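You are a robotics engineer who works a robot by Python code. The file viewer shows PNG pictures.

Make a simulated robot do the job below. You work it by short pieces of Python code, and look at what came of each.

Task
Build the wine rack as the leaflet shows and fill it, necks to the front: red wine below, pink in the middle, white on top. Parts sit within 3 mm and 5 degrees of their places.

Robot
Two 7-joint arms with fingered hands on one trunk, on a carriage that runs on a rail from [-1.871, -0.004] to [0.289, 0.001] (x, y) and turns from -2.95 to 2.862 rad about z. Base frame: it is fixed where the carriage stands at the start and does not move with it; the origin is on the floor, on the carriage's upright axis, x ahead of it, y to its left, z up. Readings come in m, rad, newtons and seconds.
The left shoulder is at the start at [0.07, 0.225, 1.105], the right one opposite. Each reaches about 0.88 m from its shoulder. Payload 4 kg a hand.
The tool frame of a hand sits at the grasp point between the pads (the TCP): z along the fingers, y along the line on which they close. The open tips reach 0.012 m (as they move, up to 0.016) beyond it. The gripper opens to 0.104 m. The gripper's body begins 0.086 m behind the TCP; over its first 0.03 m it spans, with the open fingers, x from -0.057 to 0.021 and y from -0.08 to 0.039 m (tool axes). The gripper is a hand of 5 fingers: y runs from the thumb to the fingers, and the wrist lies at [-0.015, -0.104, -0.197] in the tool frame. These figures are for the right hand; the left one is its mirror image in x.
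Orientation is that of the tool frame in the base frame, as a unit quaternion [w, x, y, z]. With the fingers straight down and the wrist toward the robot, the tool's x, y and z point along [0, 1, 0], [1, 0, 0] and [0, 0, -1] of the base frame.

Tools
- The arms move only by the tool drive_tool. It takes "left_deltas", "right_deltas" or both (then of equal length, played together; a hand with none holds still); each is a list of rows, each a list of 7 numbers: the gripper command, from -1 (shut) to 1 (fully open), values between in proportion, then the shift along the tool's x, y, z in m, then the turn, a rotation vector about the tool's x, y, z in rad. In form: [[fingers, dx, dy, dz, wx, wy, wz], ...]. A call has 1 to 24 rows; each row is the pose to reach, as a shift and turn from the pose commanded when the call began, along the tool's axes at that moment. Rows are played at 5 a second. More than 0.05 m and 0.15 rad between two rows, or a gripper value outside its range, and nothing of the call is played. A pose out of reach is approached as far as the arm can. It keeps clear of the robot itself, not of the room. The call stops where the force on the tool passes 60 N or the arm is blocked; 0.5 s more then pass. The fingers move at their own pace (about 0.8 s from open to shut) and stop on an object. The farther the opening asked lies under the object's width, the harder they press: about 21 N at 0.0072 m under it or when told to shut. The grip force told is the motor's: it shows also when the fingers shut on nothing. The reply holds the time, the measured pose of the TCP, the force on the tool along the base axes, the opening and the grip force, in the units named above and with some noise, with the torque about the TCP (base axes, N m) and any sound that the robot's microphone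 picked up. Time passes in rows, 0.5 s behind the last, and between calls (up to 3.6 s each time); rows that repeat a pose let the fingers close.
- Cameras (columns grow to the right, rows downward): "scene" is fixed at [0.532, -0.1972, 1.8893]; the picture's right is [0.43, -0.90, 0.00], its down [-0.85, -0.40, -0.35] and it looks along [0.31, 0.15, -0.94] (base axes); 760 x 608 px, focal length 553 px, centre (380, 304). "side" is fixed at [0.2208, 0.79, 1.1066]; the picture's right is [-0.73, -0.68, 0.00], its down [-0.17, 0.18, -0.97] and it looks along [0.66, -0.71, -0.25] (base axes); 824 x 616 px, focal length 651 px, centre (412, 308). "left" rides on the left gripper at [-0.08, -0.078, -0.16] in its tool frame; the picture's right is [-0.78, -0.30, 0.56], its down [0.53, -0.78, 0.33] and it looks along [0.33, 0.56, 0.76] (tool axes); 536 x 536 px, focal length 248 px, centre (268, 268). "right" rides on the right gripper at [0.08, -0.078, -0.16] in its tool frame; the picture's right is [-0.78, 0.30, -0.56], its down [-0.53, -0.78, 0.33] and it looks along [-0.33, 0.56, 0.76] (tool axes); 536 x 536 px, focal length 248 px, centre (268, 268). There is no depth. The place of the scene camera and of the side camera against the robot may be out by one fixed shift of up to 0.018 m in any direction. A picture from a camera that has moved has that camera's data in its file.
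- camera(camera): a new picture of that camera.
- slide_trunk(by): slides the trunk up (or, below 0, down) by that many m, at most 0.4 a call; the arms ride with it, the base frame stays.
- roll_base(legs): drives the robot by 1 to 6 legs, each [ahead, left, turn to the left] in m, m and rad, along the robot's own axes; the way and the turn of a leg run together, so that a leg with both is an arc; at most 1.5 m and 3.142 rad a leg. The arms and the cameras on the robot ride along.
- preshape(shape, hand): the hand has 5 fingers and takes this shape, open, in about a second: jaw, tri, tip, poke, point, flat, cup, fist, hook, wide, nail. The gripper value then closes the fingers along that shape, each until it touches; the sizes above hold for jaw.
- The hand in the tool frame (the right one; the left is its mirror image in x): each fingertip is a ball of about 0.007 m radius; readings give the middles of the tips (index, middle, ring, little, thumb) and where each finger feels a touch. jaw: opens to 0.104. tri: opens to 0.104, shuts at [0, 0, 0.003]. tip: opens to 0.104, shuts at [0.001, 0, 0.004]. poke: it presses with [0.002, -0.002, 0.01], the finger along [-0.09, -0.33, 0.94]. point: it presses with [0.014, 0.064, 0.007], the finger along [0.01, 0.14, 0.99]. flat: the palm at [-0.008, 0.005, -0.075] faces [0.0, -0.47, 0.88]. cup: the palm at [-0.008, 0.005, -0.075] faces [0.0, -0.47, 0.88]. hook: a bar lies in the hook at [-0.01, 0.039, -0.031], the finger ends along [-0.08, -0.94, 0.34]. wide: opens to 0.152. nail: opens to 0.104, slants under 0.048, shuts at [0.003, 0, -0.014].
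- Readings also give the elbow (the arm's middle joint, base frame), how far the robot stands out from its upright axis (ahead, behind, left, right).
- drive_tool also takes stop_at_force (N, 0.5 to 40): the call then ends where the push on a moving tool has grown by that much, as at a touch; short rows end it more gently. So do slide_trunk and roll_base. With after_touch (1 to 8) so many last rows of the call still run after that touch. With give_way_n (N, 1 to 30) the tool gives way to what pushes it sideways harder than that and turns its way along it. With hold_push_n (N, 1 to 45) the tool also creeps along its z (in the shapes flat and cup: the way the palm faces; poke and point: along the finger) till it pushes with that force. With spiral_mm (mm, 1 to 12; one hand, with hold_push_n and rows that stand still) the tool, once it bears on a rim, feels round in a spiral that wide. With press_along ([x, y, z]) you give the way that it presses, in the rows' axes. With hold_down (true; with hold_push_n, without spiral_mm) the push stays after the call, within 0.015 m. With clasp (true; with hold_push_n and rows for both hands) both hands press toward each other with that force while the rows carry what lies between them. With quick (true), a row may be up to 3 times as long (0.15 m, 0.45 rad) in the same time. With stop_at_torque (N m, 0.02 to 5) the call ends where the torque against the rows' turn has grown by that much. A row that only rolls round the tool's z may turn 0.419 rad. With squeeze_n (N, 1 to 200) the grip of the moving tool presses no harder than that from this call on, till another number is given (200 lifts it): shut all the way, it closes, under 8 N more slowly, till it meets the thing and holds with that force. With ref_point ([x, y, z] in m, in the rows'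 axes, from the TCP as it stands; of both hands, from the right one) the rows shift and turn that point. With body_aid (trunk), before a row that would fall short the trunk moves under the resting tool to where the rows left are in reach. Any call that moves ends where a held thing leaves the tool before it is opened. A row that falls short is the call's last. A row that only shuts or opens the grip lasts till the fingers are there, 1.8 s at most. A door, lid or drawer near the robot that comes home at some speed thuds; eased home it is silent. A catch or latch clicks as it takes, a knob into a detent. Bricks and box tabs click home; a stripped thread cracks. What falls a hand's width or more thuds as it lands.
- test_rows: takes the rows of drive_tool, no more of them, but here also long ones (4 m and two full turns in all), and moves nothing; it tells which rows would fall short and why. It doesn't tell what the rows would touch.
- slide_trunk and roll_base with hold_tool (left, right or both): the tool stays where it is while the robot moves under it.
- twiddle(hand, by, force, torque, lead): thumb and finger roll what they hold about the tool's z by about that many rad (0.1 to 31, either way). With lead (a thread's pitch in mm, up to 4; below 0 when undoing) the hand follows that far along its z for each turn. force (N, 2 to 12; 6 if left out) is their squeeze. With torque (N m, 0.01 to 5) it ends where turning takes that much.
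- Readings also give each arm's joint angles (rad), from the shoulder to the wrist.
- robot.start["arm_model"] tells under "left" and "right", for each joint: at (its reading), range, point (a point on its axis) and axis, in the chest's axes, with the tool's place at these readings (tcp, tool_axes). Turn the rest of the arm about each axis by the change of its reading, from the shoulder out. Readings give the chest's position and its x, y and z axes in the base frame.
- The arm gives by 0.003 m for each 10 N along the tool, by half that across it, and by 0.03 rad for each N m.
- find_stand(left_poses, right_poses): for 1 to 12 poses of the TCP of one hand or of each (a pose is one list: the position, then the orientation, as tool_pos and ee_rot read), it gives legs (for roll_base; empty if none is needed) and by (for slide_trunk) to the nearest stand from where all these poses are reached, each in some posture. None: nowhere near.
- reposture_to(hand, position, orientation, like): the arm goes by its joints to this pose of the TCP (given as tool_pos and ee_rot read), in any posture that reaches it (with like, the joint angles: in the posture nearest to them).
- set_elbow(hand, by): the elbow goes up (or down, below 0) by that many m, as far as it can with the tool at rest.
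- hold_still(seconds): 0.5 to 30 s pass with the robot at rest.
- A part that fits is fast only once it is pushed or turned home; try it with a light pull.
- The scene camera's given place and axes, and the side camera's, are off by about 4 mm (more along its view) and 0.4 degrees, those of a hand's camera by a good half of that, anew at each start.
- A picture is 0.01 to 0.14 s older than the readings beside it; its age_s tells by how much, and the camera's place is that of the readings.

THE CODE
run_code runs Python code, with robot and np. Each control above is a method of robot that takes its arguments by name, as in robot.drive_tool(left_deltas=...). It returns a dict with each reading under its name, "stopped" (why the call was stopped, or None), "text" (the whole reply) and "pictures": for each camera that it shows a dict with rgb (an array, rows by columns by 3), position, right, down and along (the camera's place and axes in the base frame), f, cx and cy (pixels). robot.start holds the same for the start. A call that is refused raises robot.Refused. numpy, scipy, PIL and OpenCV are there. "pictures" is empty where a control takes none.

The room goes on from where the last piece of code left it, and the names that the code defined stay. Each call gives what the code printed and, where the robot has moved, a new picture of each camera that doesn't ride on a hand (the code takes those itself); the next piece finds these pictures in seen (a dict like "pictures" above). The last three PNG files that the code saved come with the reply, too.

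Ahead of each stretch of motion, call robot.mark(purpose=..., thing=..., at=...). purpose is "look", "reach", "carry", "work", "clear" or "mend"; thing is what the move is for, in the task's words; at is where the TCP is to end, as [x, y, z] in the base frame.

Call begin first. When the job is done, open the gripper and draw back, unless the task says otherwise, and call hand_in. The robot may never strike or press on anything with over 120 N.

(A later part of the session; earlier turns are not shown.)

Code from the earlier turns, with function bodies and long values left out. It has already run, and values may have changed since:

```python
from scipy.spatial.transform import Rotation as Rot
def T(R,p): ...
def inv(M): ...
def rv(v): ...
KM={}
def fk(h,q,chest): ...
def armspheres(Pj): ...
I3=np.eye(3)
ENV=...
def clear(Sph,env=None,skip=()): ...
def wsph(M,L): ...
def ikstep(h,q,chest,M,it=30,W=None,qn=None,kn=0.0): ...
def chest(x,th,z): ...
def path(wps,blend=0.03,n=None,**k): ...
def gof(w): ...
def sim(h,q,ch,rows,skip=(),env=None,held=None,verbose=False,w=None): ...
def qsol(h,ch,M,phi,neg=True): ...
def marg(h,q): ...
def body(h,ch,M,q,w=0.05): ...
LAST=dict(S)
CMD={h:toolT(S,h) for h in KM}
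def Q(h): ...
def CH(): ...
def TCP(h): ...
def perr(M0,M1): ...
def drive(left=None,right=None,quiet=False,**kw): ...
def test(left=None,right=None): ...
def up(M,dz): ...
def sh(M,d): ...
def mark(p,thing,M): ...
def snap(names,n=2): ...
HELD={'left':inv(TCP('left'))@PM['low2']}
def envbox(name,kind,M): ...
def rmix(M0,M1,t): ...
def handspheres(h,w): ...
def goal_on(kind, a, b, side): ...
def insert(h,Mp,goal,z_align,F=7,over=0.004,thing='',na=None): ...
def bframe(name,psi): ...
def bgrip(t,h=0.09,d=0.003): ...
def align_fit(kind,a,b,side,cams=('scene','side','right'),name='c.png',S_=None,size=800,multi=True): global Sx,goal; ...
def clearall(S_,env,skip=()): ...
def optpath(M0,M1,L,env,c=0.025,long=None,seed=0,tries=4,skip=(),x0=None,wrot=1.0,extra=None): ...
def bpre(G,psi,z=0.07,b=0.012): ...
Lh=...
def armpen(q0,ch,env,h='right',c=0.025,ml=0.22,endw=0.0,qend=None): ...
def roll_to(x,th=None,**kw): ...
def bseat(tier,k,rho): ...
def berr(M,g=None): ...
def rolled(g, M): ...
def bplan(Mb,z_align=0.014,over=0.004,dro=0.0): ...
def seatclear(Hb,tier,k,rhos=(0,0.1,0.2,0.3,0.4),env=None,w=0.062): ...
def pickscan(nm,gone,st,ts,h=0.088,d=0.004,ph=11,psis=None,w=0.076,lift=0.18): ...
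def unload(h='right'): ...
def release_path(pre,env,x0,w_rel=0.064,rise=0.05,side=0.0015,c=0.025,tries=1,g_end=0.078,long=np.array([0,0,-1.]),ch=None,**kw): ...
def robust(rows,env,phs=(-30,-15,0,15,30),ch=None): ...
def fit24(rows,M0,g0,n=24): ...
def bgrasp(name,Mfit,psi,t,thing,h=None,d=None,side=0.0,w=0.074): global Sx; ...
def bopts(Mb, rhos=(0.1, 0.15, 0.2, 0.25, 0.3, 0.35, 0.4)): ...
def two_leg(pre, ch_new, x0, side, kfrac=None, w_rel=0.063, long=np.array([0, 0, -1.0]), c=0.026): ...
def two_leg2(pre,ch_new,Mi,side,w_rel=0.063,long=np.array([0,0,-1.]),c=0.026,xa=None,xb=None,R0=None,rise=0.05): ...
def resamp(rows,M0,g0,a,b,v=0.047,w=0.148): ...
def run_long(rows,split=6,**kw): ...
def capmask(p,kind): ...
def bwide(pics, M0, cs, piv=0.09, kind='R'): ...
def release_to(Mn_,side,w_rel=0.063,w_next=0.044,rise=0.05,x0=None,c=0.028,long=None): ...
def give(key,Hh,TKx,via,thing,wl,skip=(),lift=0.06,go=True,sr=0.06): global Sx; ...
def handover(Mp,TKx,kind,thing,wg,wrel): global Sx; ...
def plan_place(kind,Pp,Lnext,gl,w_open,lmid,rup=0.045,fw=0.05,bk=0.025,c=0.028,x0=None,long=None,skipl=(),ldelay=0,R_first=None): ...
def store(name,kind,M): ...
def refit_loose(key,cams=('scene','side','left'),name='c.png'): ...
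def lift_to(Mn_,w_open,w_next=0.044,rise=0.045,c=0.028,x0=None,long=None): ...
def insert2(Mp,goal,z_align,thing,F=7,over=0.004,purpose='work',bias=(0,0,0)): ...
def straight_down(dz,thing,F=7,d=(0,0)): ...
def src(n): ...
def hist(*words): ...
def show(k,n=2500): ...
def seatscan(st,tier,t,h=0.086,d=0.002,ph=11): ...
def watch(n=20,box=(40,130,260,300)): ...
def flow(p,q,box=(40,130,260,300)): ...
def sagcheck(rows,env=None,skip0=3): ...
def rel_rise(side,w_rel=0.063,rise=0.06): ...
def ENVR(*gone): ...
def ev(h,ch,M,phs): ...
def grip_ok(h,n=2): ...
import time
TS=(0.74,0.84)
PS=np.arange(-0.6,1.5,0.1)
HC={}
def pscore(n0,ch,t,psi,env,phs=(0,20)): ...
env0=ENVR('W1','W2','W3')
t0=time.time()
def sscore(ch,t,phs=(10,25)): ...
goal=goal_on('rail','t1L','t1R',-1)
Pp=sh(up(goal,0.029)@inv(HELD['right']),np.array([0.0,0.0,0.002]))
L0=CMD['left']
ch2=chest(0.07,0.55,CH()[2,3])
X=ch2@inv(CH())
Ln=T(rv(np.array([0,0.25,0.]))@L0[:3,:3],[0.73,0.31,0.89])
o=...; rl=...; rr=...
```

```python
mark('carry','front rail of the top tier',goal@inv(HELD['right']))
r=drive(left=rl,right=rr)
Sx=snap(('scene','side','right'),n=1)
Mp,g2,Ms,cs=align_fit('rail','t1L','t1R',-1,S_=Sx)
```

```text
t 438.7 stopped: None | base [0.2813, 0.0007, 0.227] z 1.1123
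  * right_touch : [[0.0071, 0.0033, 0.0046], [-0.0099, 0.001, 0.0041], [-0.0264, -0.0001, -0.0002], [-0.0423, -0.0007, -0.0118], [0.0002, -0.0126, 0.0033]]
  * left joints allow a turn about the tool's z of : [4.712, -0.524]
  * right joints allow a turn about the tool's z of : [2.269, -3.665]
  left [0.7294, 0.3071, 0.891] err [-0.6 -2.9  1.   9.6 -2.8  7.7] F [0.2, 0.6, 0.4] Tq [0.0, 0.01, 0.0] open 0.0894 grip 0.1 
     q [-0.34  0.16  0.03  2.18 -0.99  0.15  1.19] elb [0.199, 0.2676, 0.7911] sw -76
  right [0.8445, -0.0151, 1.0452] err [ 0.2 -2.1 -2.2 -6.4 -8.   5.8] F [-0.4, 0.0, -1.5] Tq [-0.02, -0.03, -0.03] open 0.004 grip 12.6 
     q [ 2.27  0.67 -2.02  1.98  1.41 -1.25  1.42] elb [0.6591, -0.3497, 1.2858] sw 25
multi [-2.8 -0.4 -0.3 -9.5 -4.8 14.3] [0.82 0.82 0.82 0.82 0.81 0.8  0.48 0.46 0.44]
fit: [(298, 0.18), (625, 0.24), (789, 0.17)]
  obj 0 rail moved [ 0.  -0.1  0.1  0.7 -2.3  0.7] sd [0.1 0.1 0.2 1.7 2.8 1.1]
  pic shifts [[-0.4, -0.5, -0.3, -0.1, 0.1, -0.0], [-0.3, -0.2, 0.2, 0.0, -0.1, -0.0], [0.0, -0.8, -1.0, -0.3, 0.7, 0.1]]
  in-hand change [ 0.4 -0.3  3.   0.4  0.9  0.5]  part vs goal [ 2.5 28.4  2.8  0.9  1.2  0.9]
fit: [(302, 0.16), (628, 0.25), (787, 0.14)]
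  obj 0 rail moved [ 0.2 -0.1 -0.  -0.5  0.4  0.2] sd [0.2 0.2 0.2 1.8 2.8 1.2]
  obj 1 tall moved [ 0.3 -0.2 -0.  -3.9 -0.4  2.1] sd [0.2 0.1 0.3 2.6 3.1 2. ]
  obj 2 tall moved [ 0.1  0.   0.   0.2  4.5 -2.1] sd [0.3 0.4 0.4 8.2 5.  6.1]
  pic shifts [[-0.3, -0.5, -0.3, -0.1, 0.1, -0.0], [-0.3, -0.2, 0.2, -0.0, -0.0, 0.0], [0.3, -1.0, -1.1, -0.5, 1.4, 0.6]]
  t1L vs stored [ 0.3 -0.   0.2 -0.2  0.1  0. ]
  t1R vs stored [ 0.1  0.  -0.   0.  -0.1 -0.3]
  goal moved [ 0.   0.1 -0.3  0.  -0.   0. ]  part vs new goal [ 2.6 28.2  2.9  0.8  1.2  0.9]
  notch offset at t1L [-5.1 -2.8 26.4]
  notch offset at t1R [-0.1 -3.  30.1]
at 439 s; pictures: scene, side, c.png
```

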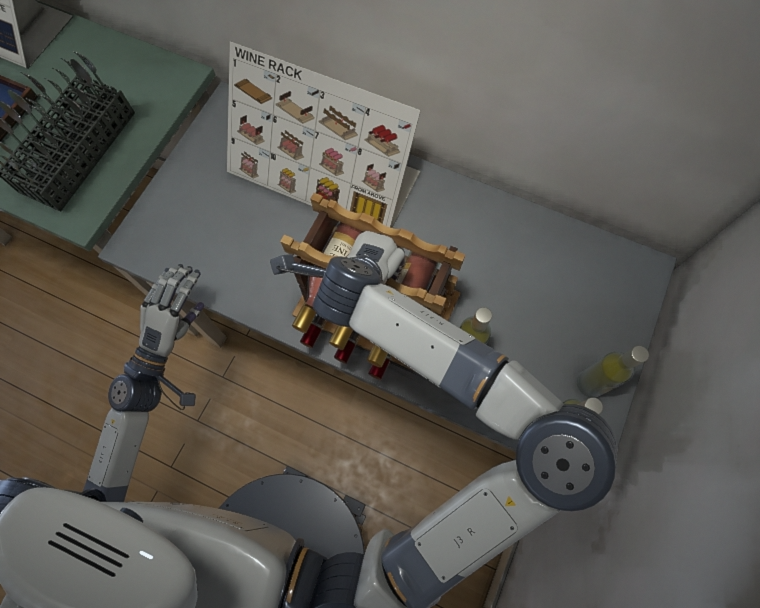

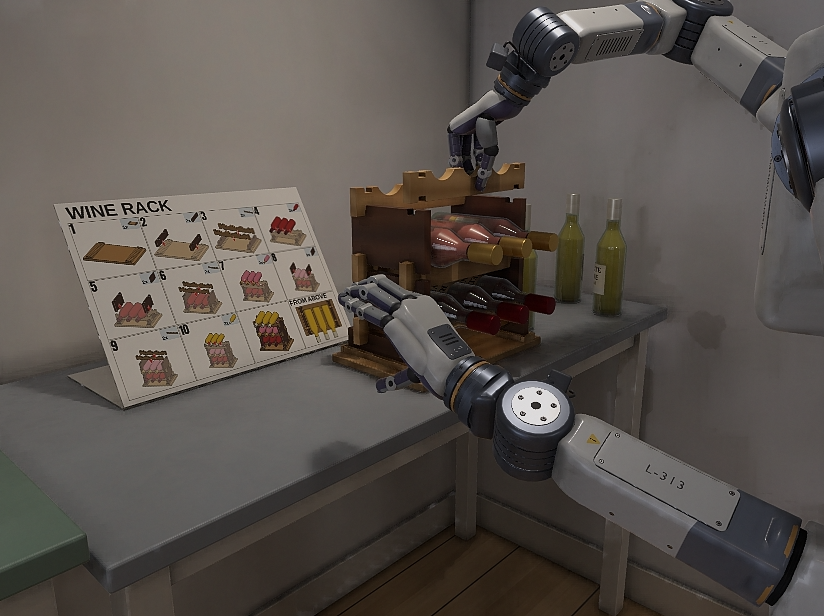

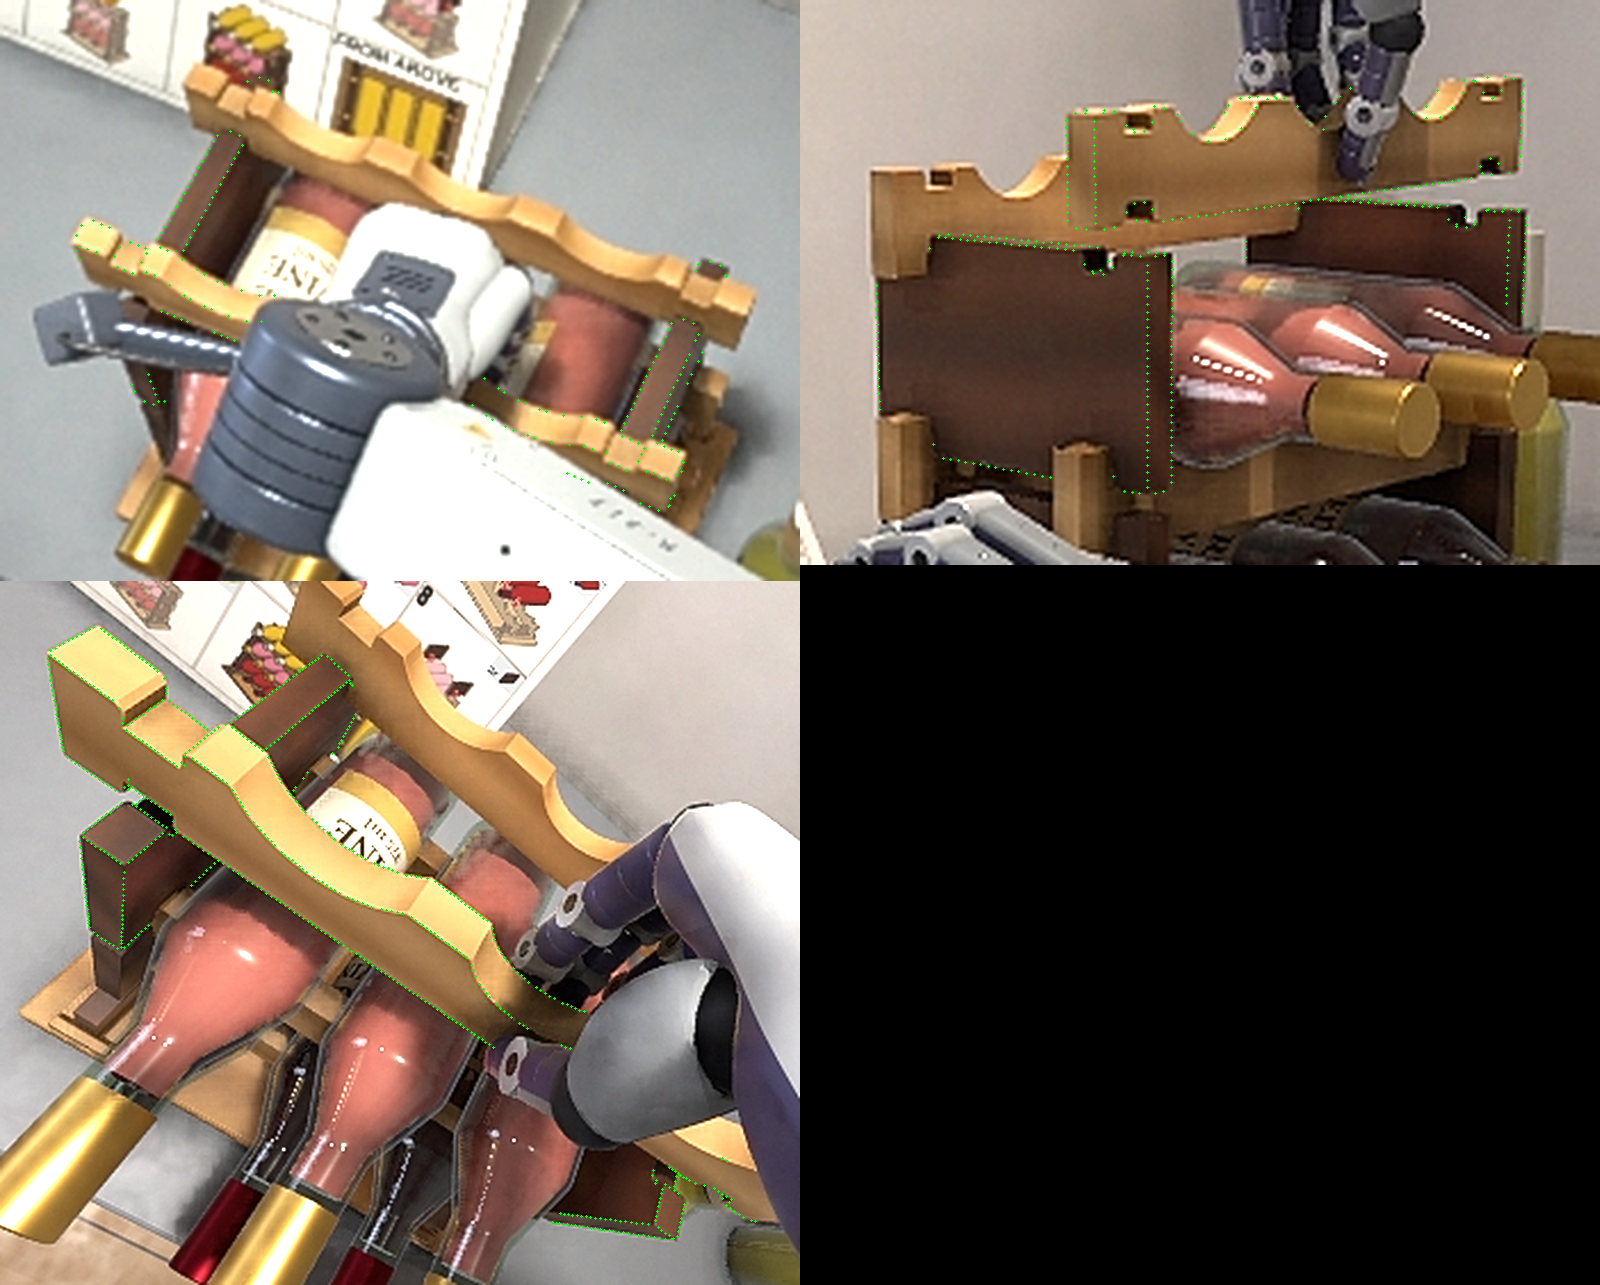

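```python
goal=g2
r=insert('right',Mp,goal,0.020,F=7,over=0.004,thing='front rail of the top tier',na=2)
Sx=snap(('scene','side','right'),n=1)
Mp,g2,Ms,cs=align_fit('rail','t1L','t1R',-1,S_=Sx)
```

```text
t 440.7 stopped: None | base [0.2814, 0.0008, 0.227] z 1.1126
  * right_touch : [[0.0082, 0.0031, 0.0056], [-0.0103, 0.0011, 0.0042], [-0.0267, -0.0004, 0.0], [-0.0427, -0.0007, -0.0117], [0.0003, -0.0121, 0.0034]]
  * right joints allow a turn about the tool's z of : [2.269, -3.84]
  right [0.848, -0.0113, 1.0162] err [ 1.  -0.8  1.2 -7.6 -3.5  0.2] F [0.6, -0.6, 4.7] Tq [0.0, 0.05, 0.0] open 0.004 grip 12.3 
     q [ 2.23  0.66 -2.05  1.99  1.36 -1.21  1.48] elb [0.6673, -0.3426, 1.277] sw 25
went down 29.0 of 28.4
multi [-1.  -1.2  0.6  1.  -9.6  6.5] [0.84 0.84 0.84 0.84 0.84 0.84 0.84 0.56 0.46]
fit: [(305, 0.18), (578, 0.25), (822, 0.16)]
  obj 0 rail moved [-0.1 -0.1  0.1 -0.1 -2.4 -0.3] sd [0.1 0.1 0.2 2.  2.8 1.1]
  pic shifts [[-0.3, -0.6, -0.3, -0.1, 0.1, -0.1], [-0.4, -0.2, 0.4, -0.0, -0.1, -0.1], [0.8, -0.3, -0.1, 0.6, 1.4, 1.5]]
  in-hand change [ 1.3  0.7  1.2  0.7  0.4 -0. ]  part vs goal [-0.   0.1  0.3  0.4  0.   0. ]
fit: [(304, 0.17), (578, 0.24), (817, 0.14)]
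  obj 0 rail moved [ 0.2 -0.1 -0.  -0.2  0.5  0.4] sd [0.2 0.2 0.2 2.  2.8 1.2]
  obj 1 tall moved [ 0.3 -0.2  0.1 -2.5 -2.   1.2] sd [0.2 0.1 0.3 2.5 2.8 1.8]
  obj 2 tall moved [ 0.2 -0.   0.1 -2.1  1.5 -2.1] sd [0.3 0.4 0.6 7.3 5.3 6.7]
  pic shifts [[-0.2, -0.6, -0.4, -0.1, 0.1, -0.1], [-0.3, -0.2, 0.3, -0.1, -0.1, -0.0], [1.2, -0.4, -0.1, 0.6, 2.3, 2.0]]
  t1L vs stored [ 0.3  0.1  0.2 -0.1  0.1  0.1]
  t1R vs stored [ 0.2  0.1  0.  -0.1 -0.1 -0.1]
  goal moved [-0.  -0.   0.1  0.   0.   0. ]  part vs new goal [ 0.2  0.1 -0.   0.4  0.   0. ]
  notch offset at t1L [0.1 0.  0.2]
  notch offset at t1R [ 0.2 -0.4  0.1]
at 441 s; pictures: scene, side, c.png
```

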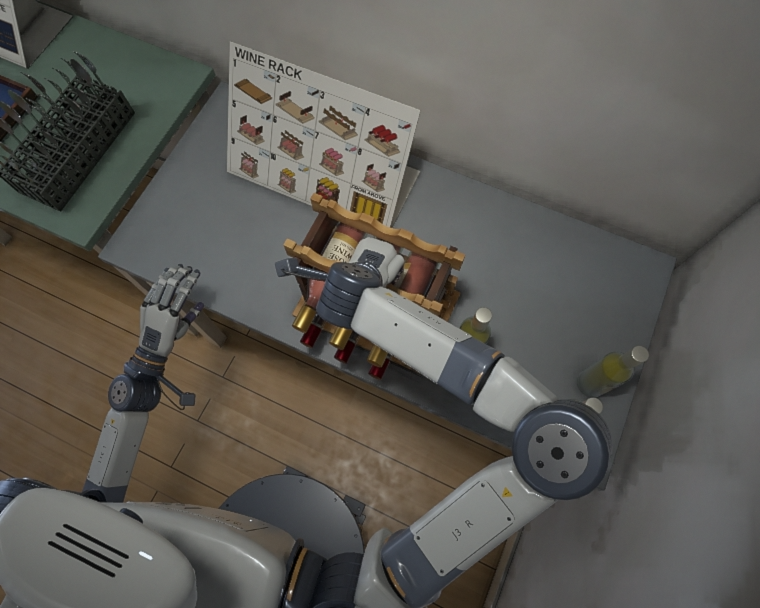

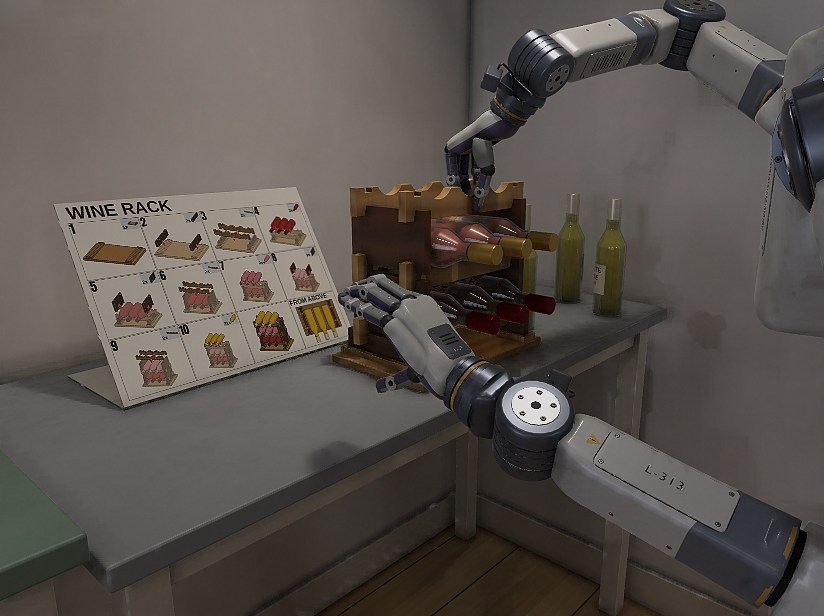

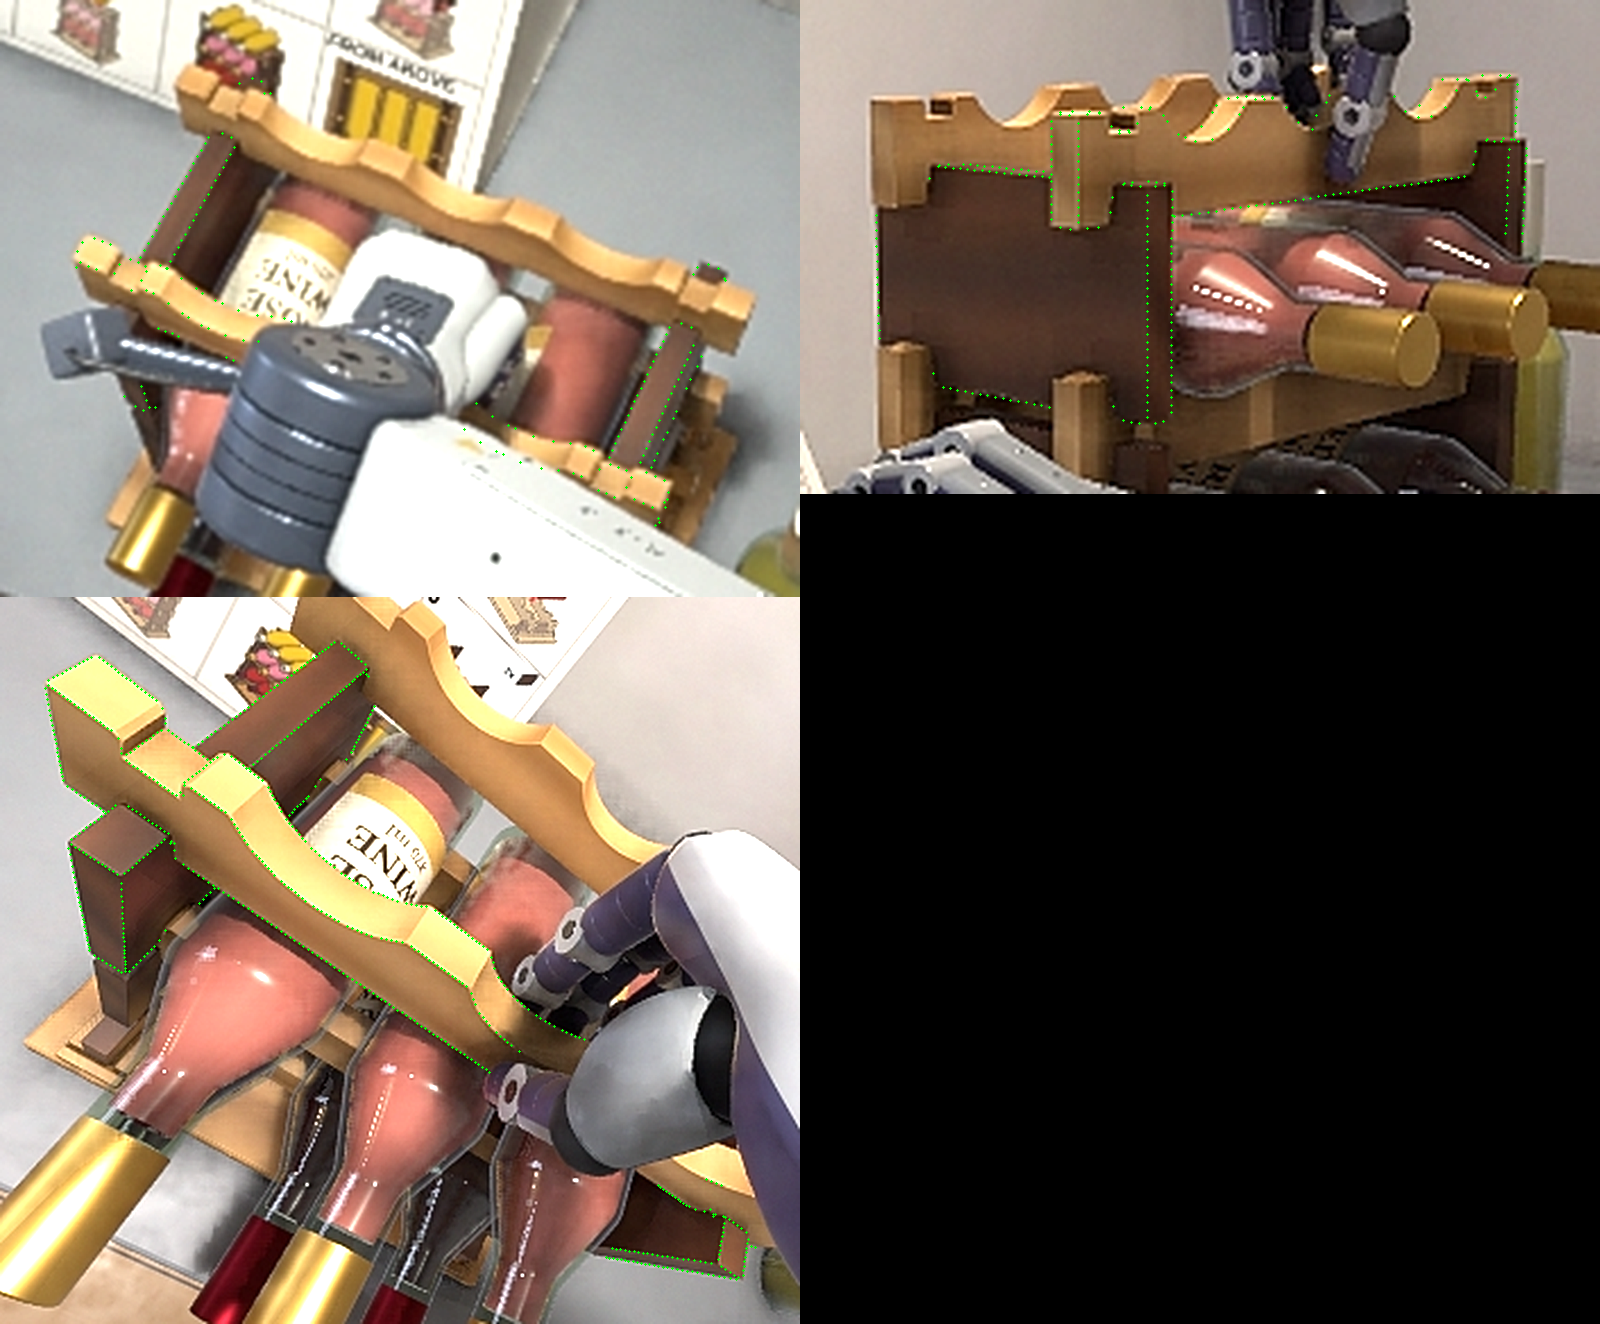

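```python
store('r2F','rail',Mp)
print(np.round(KM['right']['rng'],2).tolist())
for st in ((0.07,0.55,1.1126),(0.07,0.45,1.1126)):
  ch2=chest(*st);print('=====',st)
  for nm,gone,pss in(('W1',(),(0.5,0.7,0.85,1.0)),('W3',('W1',),(0.0,0.2,0.4,0.6)),('W2',('W1','W3'),(-0.1,0.1,0.3,0.5))):
    env=ENVR(nm,*gone)
    for t in(0.78,):
        for psi in pss:
            G=bframe(nm,psi)@bgrip(t,0.085,0.001);c=clear(np.vstack([wsph(up(G,z),handspheres('right',0.076)) for z in(0,0.03,0.07,0.11)]),env)
            s=''
            for ph in(0,15,30):
                q=qsol('right',ch2,G,ph)
                if q is None: s+=' | --';continue
                s+=' | %s m%.2f a%.3f'%(np.round(q,1).tolist(),marg('right',q),clear(armspheres(fk('right',q,ch2)[1]),env)[0])
            print(nm,t,psi,'%.3f %s s%d'%(c[0],c[1],c[2]%69),s)
  seatscan(st,2,0.78,h=0.085,d=0.001,ph=15)
```

```text
[[-1.15, 2.97], [-0.4, 2.57], [-2.57, 2.57], [0.03, 2.51], [-2.86, 2.86], [-2.01, 2.01], [-3.0, 3.0]]
===== (0.07, 0.55, 1.1126)
W1 0.78 0.5 0.022 r1F s41  | [0.5, 1.3, -0.7, 1.7, 0.3, -1.1, 2.5] m0.49 a0.116 | [1.4, 1.4, -1.8, 1.7, 0.4, -1.0, 2.7] m0.28 a0.122 | --
W1 0.78 0.7 0.024 r1F s40  | [0.2, 1.4, -0.4, 1.6, 0.4, -0.8, 2.3] m0.69 a0.102 | [1.2, 1.5, -1.6, 1.6, 0.4, -0.8, 2.6] m0.44 a0.106 | --
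W1 0.78 0.85 0.029 r1F s40  | [-0.0, 1.4, -0.2, 1.6, 0.5, -0.7, 2.1] m0.89 a0.095 | [1.0, 1.5, -1.4, 1.6, 0.5, -0.6, 2.4] m0.60 a0.099 | --
W1 0.78 1.0 0.034 r1F s40  | [-0.1, 1.4, -0.1, 1.5, 0.7, -0.5, 1.8] m0.97 a0.092 | [0.7, 1.5, -1.1, 1.5, 0.6, -0.4, 2.1] m0.87 a0.095 | --
W3 0.78 0.0 0.056 table s30  | -- | [1.8, 1.7, -2.2, 1.7, 0.4, -1.2, 2.8] m0.18 a0.062 | --
W3 0.78 0.2 0.056 table s30  | [2.2, 1.9, -2.4, 1.7, 0.3, -1.0, 2.5] m0.17 a0.052 | [1.7, 1.8, -2.1, 1.7, 0.4, -0.9, 2.7] m0.32 a0.050 | [0.8, 1.8, -1.4, 1.7, 0.4, -0.9, 2.9] m0.08 a0.063
W3 0.78 0.4 0.056 W2 s0  | [2.1, 2.0, -2.3, 1.7, 0.4, -0.8, 2.2] m0.27 a0.046 | [1.7, 1.9, -2.1, 1.7, 0.4, -0.7, 2.5] m0.49 a0.043 | [1.0, 1.8, -1.6, 1.7, 0.3, -0.6, 2.8] m0.19 a0.054
W3 0.78 0.6 0.049 W2 s0  | [2.1, 2.0, -2.2, 1.6, 0.7, -0.6, 1.9] m0.33 a0.043 | [1.7, 1.9, -2.1, 1.6, 0.5, -0.4, 2.2] m0.51 a0.039 | [1.1, 1.9, -1.7, 1.6, 0.3, -0.4, 2.7] m0.32 a0.048
W2 0.78 -0.1 0.056 table s30  | [0.6, 1.3, -0.8, 1.0, 0.4, -1.1, 2.5] m0.49 a0.128 | [1.1, 1.4, -1.5, 1.0, 0.6, -1.0, 2.6] m0.36 a0.130 | [1.7, 1.3, -2.2, 1.0, 0.8, -0.9, 2.8] m0.24 a0.140
W2 0.78 0.1 0.053 wallR s15  | [0.3, 1.3, -0.4, 1.1, 0.5, -0.9, 2.4] m0.65 a0.109 | [0.9, 1.4, -1.2, 1.1, 0.6, -0.8, 2.5] m0.49 a0.110 | [1.8, 1.4, -2.3, 1.1, 0.7, -0.7, 2.7] m0.23 a0.120
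W2 0.78 0.3 0.049 wallR s15  | [0.0, 1.4, -0.2, 1.1, 0.6, -0.7, 2.1] m0.88 a0.097 | [0.4, 1.5, -0.8, 1.1, 0.7, -0.6, 2.3] m0.70 a0.097 | --
W2 0.78 0.5 0.046 wallR s25  | [-0.1, 1.4, -0.0, 1.0, 0.9, -0.5, 1.7] m0.95 a0.093 | [0.1, 1.5, -0.5, 1.0, 1.0, -0.4, 1.9] m0.95 a0.092 | [1.8, 1.5, -2.3, 1.0, 1.0, -0.3, 2.1] m0.22 a0.100
seat (0.07, 0.55, 1.1126) 0.78 [None, 'm 0.36 c 0.179 [2.2, 1.0, -2.2, 1.4, 1.7, -0.8, -1.0]', 'm 0.52 c 0.176 [2.1, 0.8, -2.0, 1.3, 1.6, -0.8, -0.9]']
===== (0.07, 0.45, 1.1126)
W1 0.78 0.5 0.022 r1F s41  | [0.9, 1.2, -1.1, 1.6, 0.4, -1.1, 2.5] m0.49 a0.115 | [1.5, 1.2, -1.9, 1.6, 0.4, -1.0, 2.7] m0.28 a0.122 | --
W1 0.78 0.7 0.024 r1F s40  | [0.8, 1.3, -1.0, 1.6, 0.4, -0.9, 2.3] m0.68 a0.099 | [1.4, 1.3, -1.8, 1.6, 0.4, -0.8, 2.6] m0.44 a0.105 | --
W1 0.78 0.85 0.029 r1F s40  | [0.7, 1.3, -0.9, 1.5, 0.5, -0.7, 2.1] m0.88 a0.092 | [1.4, 1.3, -1.8, 1.5, 0.5, -0.6, 2.4] m0.60 a0.096 | --
W1 0.78 1.0 0.034 r1F s40  | [0.6, 1.3, -0.8, 1.5, 0.7, -0.5, 1.8] m1.03 a0.088 | [1.3, 1.4, -1.7, 1.5, 0.6, -0.4, 2.1] m0.83 a0.092 | --
W3 0.78 0.0 0.056 table s30  | [-0.2, 1.4, -0.0, 1.6, 0.3, -1.3, 2.6] m0.36 a0.054 | [0.4, 1.5, -0.8, 1.6, 0.4, -1.2, 2.8] m0.17 a0.055 | --
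W3 0.78 0.2 0.056 table s30  | [-0.6, 1.3, 0.4, 1.7, 0.3, -1.0, 2.5] m0.52 a0.042 | [2.0, 1.7, -2.4, 1.7, 0.4, -1.0, 2.7] m0.21 a0.042 | [-0.1, 1.7, -0.5, 1.7, 0.4, -0.9, 2.9] m0.08 a0.055
W3 0.78 0.4 0.056 W2 s0  | -- | [1.8, 1.7, -2.2, 1.6, 0.4, -0.7, 2.5] m0.38 a0.033 | [0.4, 1.7, -1.0, 1.6, 0.4, -0.7, 2.8] m0.18 a0.045
W3 0.78 0.6 0.049 W2 s0  | -- | [1.8, 1.8, -2.2, 1.6, 0.5, -0.5, 2.3] m0.41 a0.028 | [0.7, 1.7, -1.3, 1.6, 0.3, -0.4, 2.7] m0.32 a0.038
W2 0.78 -0.1 0.056 table s30  | [1.0, 1.2, -1.1, 0.9, 0.5, -1.1, 2.5] m0.49 a0.128 | [1.3, 1.2, -1.6, 0.9, 0.6, -1.0, 2.6] m0.37 a0.130 | [1.6, 1.2, -2.2, 0.9, 0.8, -0.9, 2.7] m0.26 a0.140
W2 0.78 0.1 0.053 wallR s15  | [0.8, 1.3, -1.0, 1.0, 0.5, -0.9, 2.4] m0.64 a0.106 | [1.2, 1.3, -1.6, 1.0, 0.6, -0.8, 2.5] m0.49 a0.107 | [1.6, 1.3, -2.2, 1.0, 0.7, -0.7, 2.7] m0.35 a0.118
W2 0.78 0.3 0.049 wallR s15  | [0.7, 1.3, -0.8, 1.0, 0.6, -0.7, 2.1] m0.87 a0.093 | [1.1, 1.4, -1.5, 1.0, 0.7, -0.6, 2.3] m0.69 a0.093 | [1.6, 1.3, -2.2, 1.0, 0.7, -0.5, 2.5] m0.35 a0.103
W2 0.78 0.5 0.046 wallR s25  | [0.6, 1.3, -0.7, 0.9, 0.9, -0.5, 1.7] m0.91 a0.087 | [1.0, 1.4, -1.4, 0.9, 1.0, -0.4, 1.9] m0.91 a0.087 | [1.6, 1.3, -2.2, 0.9, 1.0, -0.3, 2.1] m0.40 a0.095
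seat (0.07, 0.45, 1.1126) 0.78 ['m 0.37 c 0.180 [2.2, 1.0, -2.2, 1.4, 1.8, -0.8, -1.2]', 'm 0.52 c 0.179 [2.1, 0.8, -2.0, 1.3, 1.7, -0.8, -1.0]', 'm 0.63 c 0.177 [2.0, 0.7, -1.9, 1.2, 1.6, -0.8, -0.9]']
at 441 s; pictures: none, as the robot has not moved
```

```python
for st in ((0.055,0.38,1.1126),(0.06,0.30,1.1126),(0.07,0.227,1.1126)):
  ch2=chest(*st);print('=====',st)
  for nm,gone,pss in(('W1',(),(0.7,0.85,1.0)),('W3',('W1',),(0.2,0.35,0.5)),('W2',('W1','W3'),(0.1,0.3,0.5))):
    env=ENVR(nm,*gone)
    for t in(0.78,):
        for psi in pss:
            G=bframe(nm,psi)@bgrip(t,0.085,0.001);c=clear(np.vstack([wsph(up(G,z),handspheres('right',0.076)) for z in(0,0.03,0.07,0.11)]),env)
            s=''
            for ph in(0,15,30):
                q=qsol('right',ch2,G,ph)
                if q is None: s+=' | --';continue
                s+=' | %s m%.2f a%.3f'%(np.round(q,1).tolist(),marg('right',q),clear(armspheres(fk('right',q,ch2)[1]),env)[0])
            print(nm,psi,'%.3f'%(c[0]),s)
  seatscan(st,2,0.78,h=0.085,d=0.001,ph=15)
```

```text
===== (0.055, 0.38, 1.1126)
W1 0.7 0.024  | [1.0, 1.2, -1.3, 1.5, 0.4, -0.8, 2.3] m0.71 a0.108 | [1.5, 1.2, -1.8, 1.5, 0.5, -0.7, 2.5] m0.48 a0.114 | [1.8, 1.1, -2.3, 1.5, 0.5, -0.7, 2.8] m0.22 a0.133
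W1 0.85 0.029  | [1.0, 1.2, -1.2, 1.4, 0.6, -0.7, 2.1] m0.91 a0.100 | [1.4, 1.2, -1.8, 1.4, 0.5, -0.6, 2.4] m0.65 a0.105 | [1.8, 1.1, -2.4, 1.4, 0.5, -0.5, 2.7] m0.21 a0.123
W1 1.0 0.034  | [1.0, 1.2, -1.2, 1.4, 0.8, -0.5, 1.8] m1.14 a0.097 | [1.4, 1.2, -1.8, 1.4, 0.7, -0.4, 2.1] m0.77 a0.101 | [1.8, 1.1, -2.3, 1.4, 0.5, -0.3, 2.5] m0.23 a0.117
W3 0.2 0.056  | [0.1, 1.4, -0.3, 1.6, 0.4, -1.0, 2.5] m0.52 a0.043 | [1.1, 1.5, -1.5, 1.6, 0.4, -1.0, 2.7] m0.31 a0.044 | --
W3 0.35 0.056  | [-0.1, 1.4, -0.1, 1.6, 0.4, -0.9, 2.3] m0.66 a0.036 | [0.6, 1.5, -1.0, 1.6, 0.4, -0.8, 2.6] m0.43 a0.035 | --
W3 0.5 0.053  | [-0.3, 1.4, 0.1, 1.5, 0.5, -0.7, 2.1] m0.86 a0.031 | [-0.3, 1.5, -0.1, 1.5, 0.5, -0.6, 2.4] m0.59 a0.030 | [-0.5, 1.7, -0.0, 1.5, 0.4, -0.5, 2.7] m0.27 a0.042
W2 0.1 0.053  | [1.1, 1.1, -1.2, 0.9, 0.5, -0.8, 2.3] m0.68 a0.123 | [1.3, 1.1, -1.7, 0.9, 0.7, -0.8, 2.5] m0.55 a0.124 | [1.5, 1.1, -2.1, 0.9, 0.8, -0.7, 2.6] m0.43 a0.133
W2 0.3 0.049  | [1.0, 1.2, -1.1, 0.9, 0.6, -0.6, 2.1] m0.82 a0.107 | [1.3, 1.2, -1.6, 0.9, 0.8, -0.6, 2.2] m0.76 a0.108 | [1.5, 1.1, -2.1, 0.9, 0.9, -0.5, 2.4] m0.46 a0.116
W2 0.5 0.046  | [1.0, 1.2, -1.1, 0.8, 1.0, -0.5, 1.6] m0.75 a0.101 | [1.2, 1.2, -1.6, 0.8, 1.1, -0.4, 1.8] m0.75 a0.102 | [1.5, 1.2, -2.1, 0.8, 1.2, -0.3, 1.9] m0.50 a0.105
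seat (0.055, 0.38, 1.1126) 0.78 ['m 0.50 c 0.185 [2.1, 0.8, -2.0, 1.2, 1.9, -0.8, -1.3]', 'm 0.60 c 0.180 [2.0, 0.7, -2.0, 1.2, 1.8, -0.8, -1.1]', 'm 0.68 c 0.178 [1.9, 0.5, -1.9, 1.0, 1.7, -0.8, -1.0]']
===== (0.06, 0.3, 1.1126)
W1 0.7 0.024  | [1.1, 1.0, -1.4, 1.4, 0.4, -0.8, 2.3] m0.70 a0.108 | [1.5, 1.0, -1.9, 1.4, 0.5, -0.7, 2.5] m0.48 a0.114 | [1.7, 1.0, -2.3, 1.4, 0.5, -0.7, 2.8] m0.24 a0.133
W1 0.85 0.029  | [1.1, 1.1, -1.3, 1.4, 0.6, -0.7, 2.1] m0.91 a0.100 | [1.5, 1.1, -1.8, 1.4, 0.5, -0.6, 2.4] m0.65 a0.105 | [1.7, 1.0, -2.3, 1.4, 0.5, -0.5, 2.7] m0.28 a0.122
W1 1.0 0.034  | [1.1, 1.1, -1.3, 1.3, 0.8, -0.5, 1.8] m1.18 a0.096 | [1.4, 1.1, -1.8, 1.3, 0.7, -0.4, 2.1] m0.74 a0.100 | [1.7, 1.0, -2.3, 1.3, 0.6, -0.3, 2.5] m0.29 a0.116
W3 0.2 0.056  | [0.6, 1.3, -0.8, 1.5, 0.4, -1.1, 2.5] m0.51 a0.038 | [1.4, 1.4, -1.8, 1.5, 0.4, -1.0, 2.7] m0.31 a0.040 | --
W3 0.35 0.056  | [0.4, 1.3, -0.6, 1.5, 0.4, -0.9, 2.4] m0.65 a0.030 | [1.3, 1.4, -1.7, 1.5, 0.4, -0.8, 2.6] m0.42 a0.030 | --
W3 0.5 0.053  | [0.3, 1.4, -0.5, 1.5, 0.5, -0.7, 2.2] m0.83 a0.024 | [1.2, 1.5, -1.6, 1.5, 0.5, -0.6, 2.4] m0.57 a0.024 | --
W2 0.1 0.053  | [1.2, 1.0, -1.3, 0.8, 0.5, -0.8, 2.3] m0.68 a0.124 | [1.4, 1.0, -1.7, 0.8, 0.7, -0.8, 2.4] m0.56 a0.125 | [1.5, 1.0, -2.1, 0.8, 0.8, -0.7, 2.6] m0.45 a0.134
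W2 0.3 0.049  | [1.1, 1.1, -1.3, 0.8, 0.6, -0.6, 2.1] m0.78 a0.106 | [1.3, 1.1, -1.7, 0.8, 0.8, -0.6, 2.2] m0.77 a0.107 | [1.5, 1.0, -2.1, 0.8, 0.9, -0.5, 2.4] m0.46 a0.115
W2 0.5 0.046  | [1.1, 1.1, -1.2, 0.7, 1.0, -0.5, 1.7] m0.71 a0.100 | [1.3, 1.1, -1.7, 0.7, 1.1, -0.4, 1.8] m0.71 a0.101 | [1.5, 1.1, -2.1, 0.7, 1.2, -0.3, 1.9] m0.50 a0.105
seat (0.06, 0.3, 1.1126) 0.78 ['m 0.58 c 0.185 [2.0, 0.7, -2.0, 1.2, 1.9, -0.8, -1.3]', 'm 0.66 c 0.180 [1.9, 0.6, -1.9, 1.1, 1.8, -0.8, -1.1]', 'm 0.72 c 0.178 [1.9, 0.4, -1.8, 0.9, 1.7, -0.8, -1.1]']
===== (0.07, 0.227, 1.1126)
W1 0.7 0.024  | [1.2, 1.0, -1.4, 1.4, 0.4, -0.8, 2.3] m0.70 a0.106 | [1.5, 0.9, -1.9, 1.4, 0.5, -0.7, 2.5] m0.48 a0.112 | [1.7, 0.9, -2.3, 1.4, 0.5, -0.7, 2.8] m0.24 a0.131
W1 0.85 0.029  | [1.2, 1.0, -1.4, 1.4, 0.6, -0.7, 2.1] m0.90 a0.097 | [1.5, 1.0, -1.9, 1.4, 0.6, -0.6, 2.4] m0.65 a0.102 | [1.7, 0.9, -2.3, 1.4, 0.5, -0.5, 2.7] m0.31 a0.120
W1 1.0 0.034  | [1.2, 1.0, -1.4, 1.3, 0.8, -0.5, 1.8] m1.18 a0.093 | [1.5, 1.0, -1.8, 1.3, 0.7, -0.4, 2.1] m0.72 a0.097 | [1.7, 0.9, -2.2, 1.3, 0.6, -0.3, 2.5] m0.32 a0.114
W3 0.2 0.056  | [0.9, 1.3, -1.1, 1.5, 0.4, -1.1, 2.5] m0.50 a0.033 | [1.4, 1.3, -1.8, 1.5, 0.4, -1.0, 2.7] m0.30 a0.035 | --
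W3 0.35 0.056  | [0.7, 1.3, -0.9, 1.5, 0.4, -0.9, 2.4] m0.64 a0.024 | [1.4, 1.3, -1.8, 1.5, 0.4, -0.8, 2.6] m0.41 a0.025 | --
W3 0.5 0.053  | [0.6, 1.3, -0.8, 1.5, 0.5, -0.7, 2.2] m0.81 a0.018 | [1.4, 1.4, -1.7, 1.5, 0.5, -0.6, 2.4] m0.56 a0.018 | --
W2 0.1 0.053  | [1.2, 0.9, -1.4, 0.8, 0.5, -0.8, 2.3] m0.67 a0.120 | [1.4, 0.9, -1.7, 0.8, 0.7, -0.8, 2.4] m0.56 a0.122 | [1.5, 0.9, -2.1, 0.8, 0.8, -0.7, 2.6] m0.45 a0.130
W2 0.3 0.049  | [1.2, 1.0, -1.3, 0.8, 0.6, -0.6, 2.1] m0.78 a0.102 | [1.4, 1.0, -1.7, 0.8, 0.8, -0.6, 2.2] m0.76 a0.103 | [1.5, 0.9, -2.1, 0.8, 0.9, -0.5, 2.4] m0.46 a0.111
W2 0.5 0.046  | [1.2, 1.0, -1.3, 0.7, 0.9, -0.5, 1.7] m0.71 a0.095 | [1.3, 1.0, -1.7, 0.7, 1.1, -0.4, 1.8] m0.71 a0.096 | [1.5, 1.0, -2.1, 0.7, 1.2, -0.3, 1.9] m0.48 a0.103
seat (0.07, 0.227, 1.1126) 0.78 ['m 0.64 c 0.184 [2.0, 0.6, -1.9, 1.1, 1.9, -0.8, -1.3]', 'm 0.70 c 0.180 [1.9, 0.5, -1.9, 1.0, 1.8, -0.8, -1.2]', 'm 0.65 c 0.178 [1.9, 0.3, -1.8, 0.9, 1.8, -0.8, -1.1]']
at 441 s; pictures: none, as the robot has not moved
```

```python
TB=0.77;HB=0.085;DB=0.001;psi=0.85;G=bframe('W1',psi)@bgrip(TB,HB,DB);pre=bpre(G,psi,0.08);XS,THS=0.055,0.35;ch2=chest(XS,THS,CH()[2,3])
R0=TCP('right');tp=np.array(LAST['right_fingertips']);R1=R0@T(I3,[0,0.6*((tp[0,1]+tp[1,1])/4+tp[4,1]/2),0]);R2=up(R1,0.05);env=ENVR();g=gof(0.036)
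print('open clear',clear(wsph(R1,handspheres('right',0.036))),clear(wsph(up(R1,0.015),handspheres('right',0.036))))
q2,_=ikstep('right',Q('right'),CH(),R2);q2n=q2
x0_,_,th0_=LAST['robot x, y, heading']
def ride(q,M):
    for u in np.linspace(0,1,8)[1:]: q,_=ikstep('right',q,chest(x0_+u*(XS-x0_),th0_+u*(THS-th0_),CH()[2,3]),M)
    return q
q2n=ride(q2,R2);print(np.round(q2n,2))
rvec=Rot.from_matrix(pre[:3,:3]@R2[:3,:3].T).as_rotvec();print(rvec,np.linalg.norm(rvec))
full=optpath(R2,pre,Lh,env,c=0.03,long=None,tries=2,x0=[0,0,0.08,-0.03,-0.03,0.15,0,0,0,0,0],extra=armpen(q2n,ch2,env))
k=1
ra=[(R1,g)]*3;rb=path([(R1,g)]+[(M,g) for M in full[:k+1]],blend=0.025,a=2,b=2,w=0.148)
o=sim('right',Q('right'),CH(),ra+rb,env=env);print([int(clearall(a[1][:69],env).min()*1000) for a in o])
qn=ride(o[-1][0],full[k])
rc=path([(M,g+(gof(0.078)-g)*min(1,i/6)) for i,M in enumerate(full[k:])],blend=0.02,a=2,b=2,w=0.148)
o2=sim('right',qn,ch2,rc,env=env);print([int(clearall(a[1][:69],env).min()*1000) for a in o2],[int(clearall(a[1][69:],env).min()*1000) for a in o2]);robust(rc,env,ch=ch2)
og=sim('right',o2[-1][0],ch2,path([(pre,gof(0.078)),(G,gof(0.074))],n=5),skip=('W1',))
print(np.round([M[:3,3] for M in full],3))
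X=ch2@inv(CH());print('left after',(X@TCP('left'))[:3,3],clear(body('left',ch2,X@TCP('left'),Q('left'),0.104)))
print(np.round([a[0] for a in o2],2))
```

```text
open clear (0.008532733922199782, 'r2F', 40) (0.008426074934690601, 'r2F', 40)
[ 2.06  0.57 -2.03  1.1   1.57 -1.12  0.8 ]
[ 0.7747 -0.2487 -0.7675] 1.1185388050101686
opt cost 0.736 minclear 0.011 [-0.018  0.028  0.038  0.013 -0.121  0.18  -0.012 -0.022 -0.02   0.017  0.033]
right n 6 err 0.0000 lim 0.51 | hand 0.008 r2F s40 r3 | arm 0.161 wallR s4 r5 | q [ 2.31  0.71 -2.01  1.97  1.46 -1.26  1.42] elb [ 0.65 -0.36  1.29]
[8, 8, 8, 8, 16, 21]
right n 10 err 0.0000 lim 0.44 | hand 0.013 W1 s10 r9 | arm 0.086 wallR s4 r7 | q [ 1.83  1.21 -2.11  1.52  0.75 -0.6   2.23] elb [ 0.43 -0.43  1.14]
[24, 29, 33, 31, 31, 38, 27, 24, 18, 12] [216, 211, 176, 146, 121, 102, 90, 86, 87, 89]
robust ['-30: 0.109 wallR r7', '-15: 0.089 wallR r7', '0: 0.081 wallR r7', '15: 0.088 wallR r8', '30: 0.108 wallR r8']
right n 5 err 0.0000 lim 0.45 | hand 0.029 r0F s40 r4 | arm 0.092 wallR s4 r0 | q [ 1.61  1.12 -2.08  1.41  0.5  -0.51  2.51] elb [ 0.45 -0.41  1.11]
[[ 0.845 -0.012  1.066]
 [ 0.844 -0.024  1.066]
 [ 0.844 -0.042  1.068]
 [ 0.846 -0.064  1.071]
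 [ 0.848 -0.089  1.074]
 [ 0.851 -0.114  1.077]
 [ 0.855 -0.14   1.077]
 [ 0.859 -0.165  1.075]
 [ 0.863 -0.188  1.067]
 [ 0.866 -0.207  1.054]
 [ 0.869 -0.221  1.035]
 [ 0.871 -0.23   1.007]
 [ 0.872 -0.231  0.97 ]
 [ 0.872 -0.224  0.923]]
left after [0.4605 0.3607 0.891 ] (0.29250029743157346, 'table', 40)
[[ 2.08  0.66 -2.03  1.17  1.56 -1.09  0.86]
 [ 2.1   0.74 -2.03  1.21  1.55 -1.07  0.89]
 [ 2.12  0.85 -2.03  1.25  1.54 -1.04  0.93]
 [ 2.13  0.96 -2.04  1.28  1.52 -0.99  0.99]
 [ 2.13  1.05 -2.05  1.32  1.47 -0.92  1.1 ]
 [ 2.1   1.13 -2.07  1.37  1.39 -0.83  1.26]
 [ 2.05  1.19 -2.1   1.43  1.25 -0.73  1.5 ]
 [ 1.97  1.21 -2.13  1.49  1.03 -0.64  1.84]
 [ 1.88  1.21 -2.12  1.51  0.84 -0.61  2.1 ]
 [ 1.83  1.21 -2.11  1.52  0.75 -0.6   2.23]]
at 441 s; pictures: none, as the robot has not moved
```

```python
R2=up(R1,0.062);q2,_=ikstep('right',Q('right'),CH(),R2);q2n=ride(q2,R2)
full=optpath(R2,pre,Lh,env,c=0.034,long=None,tries=1,x0=[-0.018,0.028,0.038,0.013,-0.121,0.18,-0.012,-0.022,-0.02,0.017,0.033],extra=armpen(q2n,ch2,env))
k=1
ra=[(R1,g)]*3;rb=path([(R1,g)]+[(M,g) for M in full[:k+1]],blend=0.025,a=2,b=2,w=0.148)
o=sim('right',Q('right'),CH(),ra+rb,env=env);print([int(clearall(a[1][:69],env).min()*1000) for a in o])
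rc=path([(M,g+(gof(0.078)-g)*min(1,i/6)) for i,M in enumerate(full[k:])],blend=0.02,a=2,b=2,w=0.148)
mark('clear','front rail of the top tier',full[k]);r=drive(right=ra+rb,squeeze_n=200);HELD.pop('right',None)
assert not r['stopped'] and LAST['right_opening']>0.03
mark('reach','first white wine bottle',G)
r=roll_to(XS,THS,hold='right')
print(np.round(perr(full[k],CMD['right']),1),np.round(perr(full[k],TCP('right')),1),np.round(perr(ch2,CH()),1))
o=sim('right',Q('right'),CH(),rc,env=ENVR());print([int(clearall(a[1][:69],env).min()*1000) for a in o],[int(clearall(a[1][69:],env).min()*1000) for a in o])
t_=test(right=rc)
```

```text
opt cost 0.741 minclear 0.011 [-0.018  0.028  0.038  0.011 -0.12   0.179 -0.012 -0.022 -0.02   0.017  0.033]
right n 7 err 0.0000 lim 0.51 | hand 0.008 r2F s40 r3 | arm 0.162 wallR s4 r6 | q [ 2.33  0.71 -1.99  1.95  1.49 -1.27  1.4 ] elb [ 0.64 -0.36  1.29]
[8, 8, 8, 8, 10, 27, 31]
t 442.6 stopped: None | base [0.2814, 0.0008, 0.227] z 1.1125
  * right joints allow a turn about the tool's z of : [2.269, -3.665]
  right [0.8452, -0.024, 1.0738] err [ 1.4  0.3 -2.8 -8.9 -9.2 10.6] F [-0.1, 0.7, -0.1] Tq [0.02, -0.01, 0.03] open 0.0358 grip 0.0 
     q [ 2.32  0.71 -1.99  1.96  1.47 -1.27  1.4 ] elb [0.6449, -0.3613, 1.292] sw 23
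t 448.0 stopped: None | base [0.0555, -0.0033, 0.345] z 1.1127
  left [0.4636, 0.3592, 0.8908] err [-0.1 -0.1  0.6  8.   1.3  4.9] F [-0.5, 0.1, 0.8] Tq [0.0, 0.0, 0.01] open 0.0894 grip 0.1 
     q [-0.34  0.16  0.03  2.18 -0.99  0.14  1.2 ] elb [-0.0568, 0.2561, 0.7885] sw -76
  right [0.8427, -0.0265, 1.0741] err [ 1.4  0.3 -2.9 -8.9 -9.2 10.6] F [0.6, 0.1, 0.4] Tq [-0.04, 0.01, 0.01] open 0.0358 grip 0.1 
     q [ 2.08  0.61 -2.02  1.14  1.57 -1.12  0.83] elb [0.5027, -0.2744, 1.2447] sw 19
[-2.5 -2.5  0.3  4.   7.4 -8.3] [-1.1 -2.2 -2.5 -4.9 -1.8  2.3] [ 0.7 -0.2  0.1  0.5  0.2 -3.2]
right n 10 err 0.0000 lim 0.44 | hand 0.013 W1 s10 r9 | arm 0.086 wallR s4 r7 | q [ 1.83  1.2  -2.11  1.52  0.75 -0.6   2.24] elb [ 0.43 -0.43  1.14]
[33, 37, 40, 36, 34, 40, 27, 24, 18, 12] [224, 211, 177, 145, 120, 101, 90, 85, 87, 89]
test: ['every row is in reach']
at 448 s; pictures: scene, side
```

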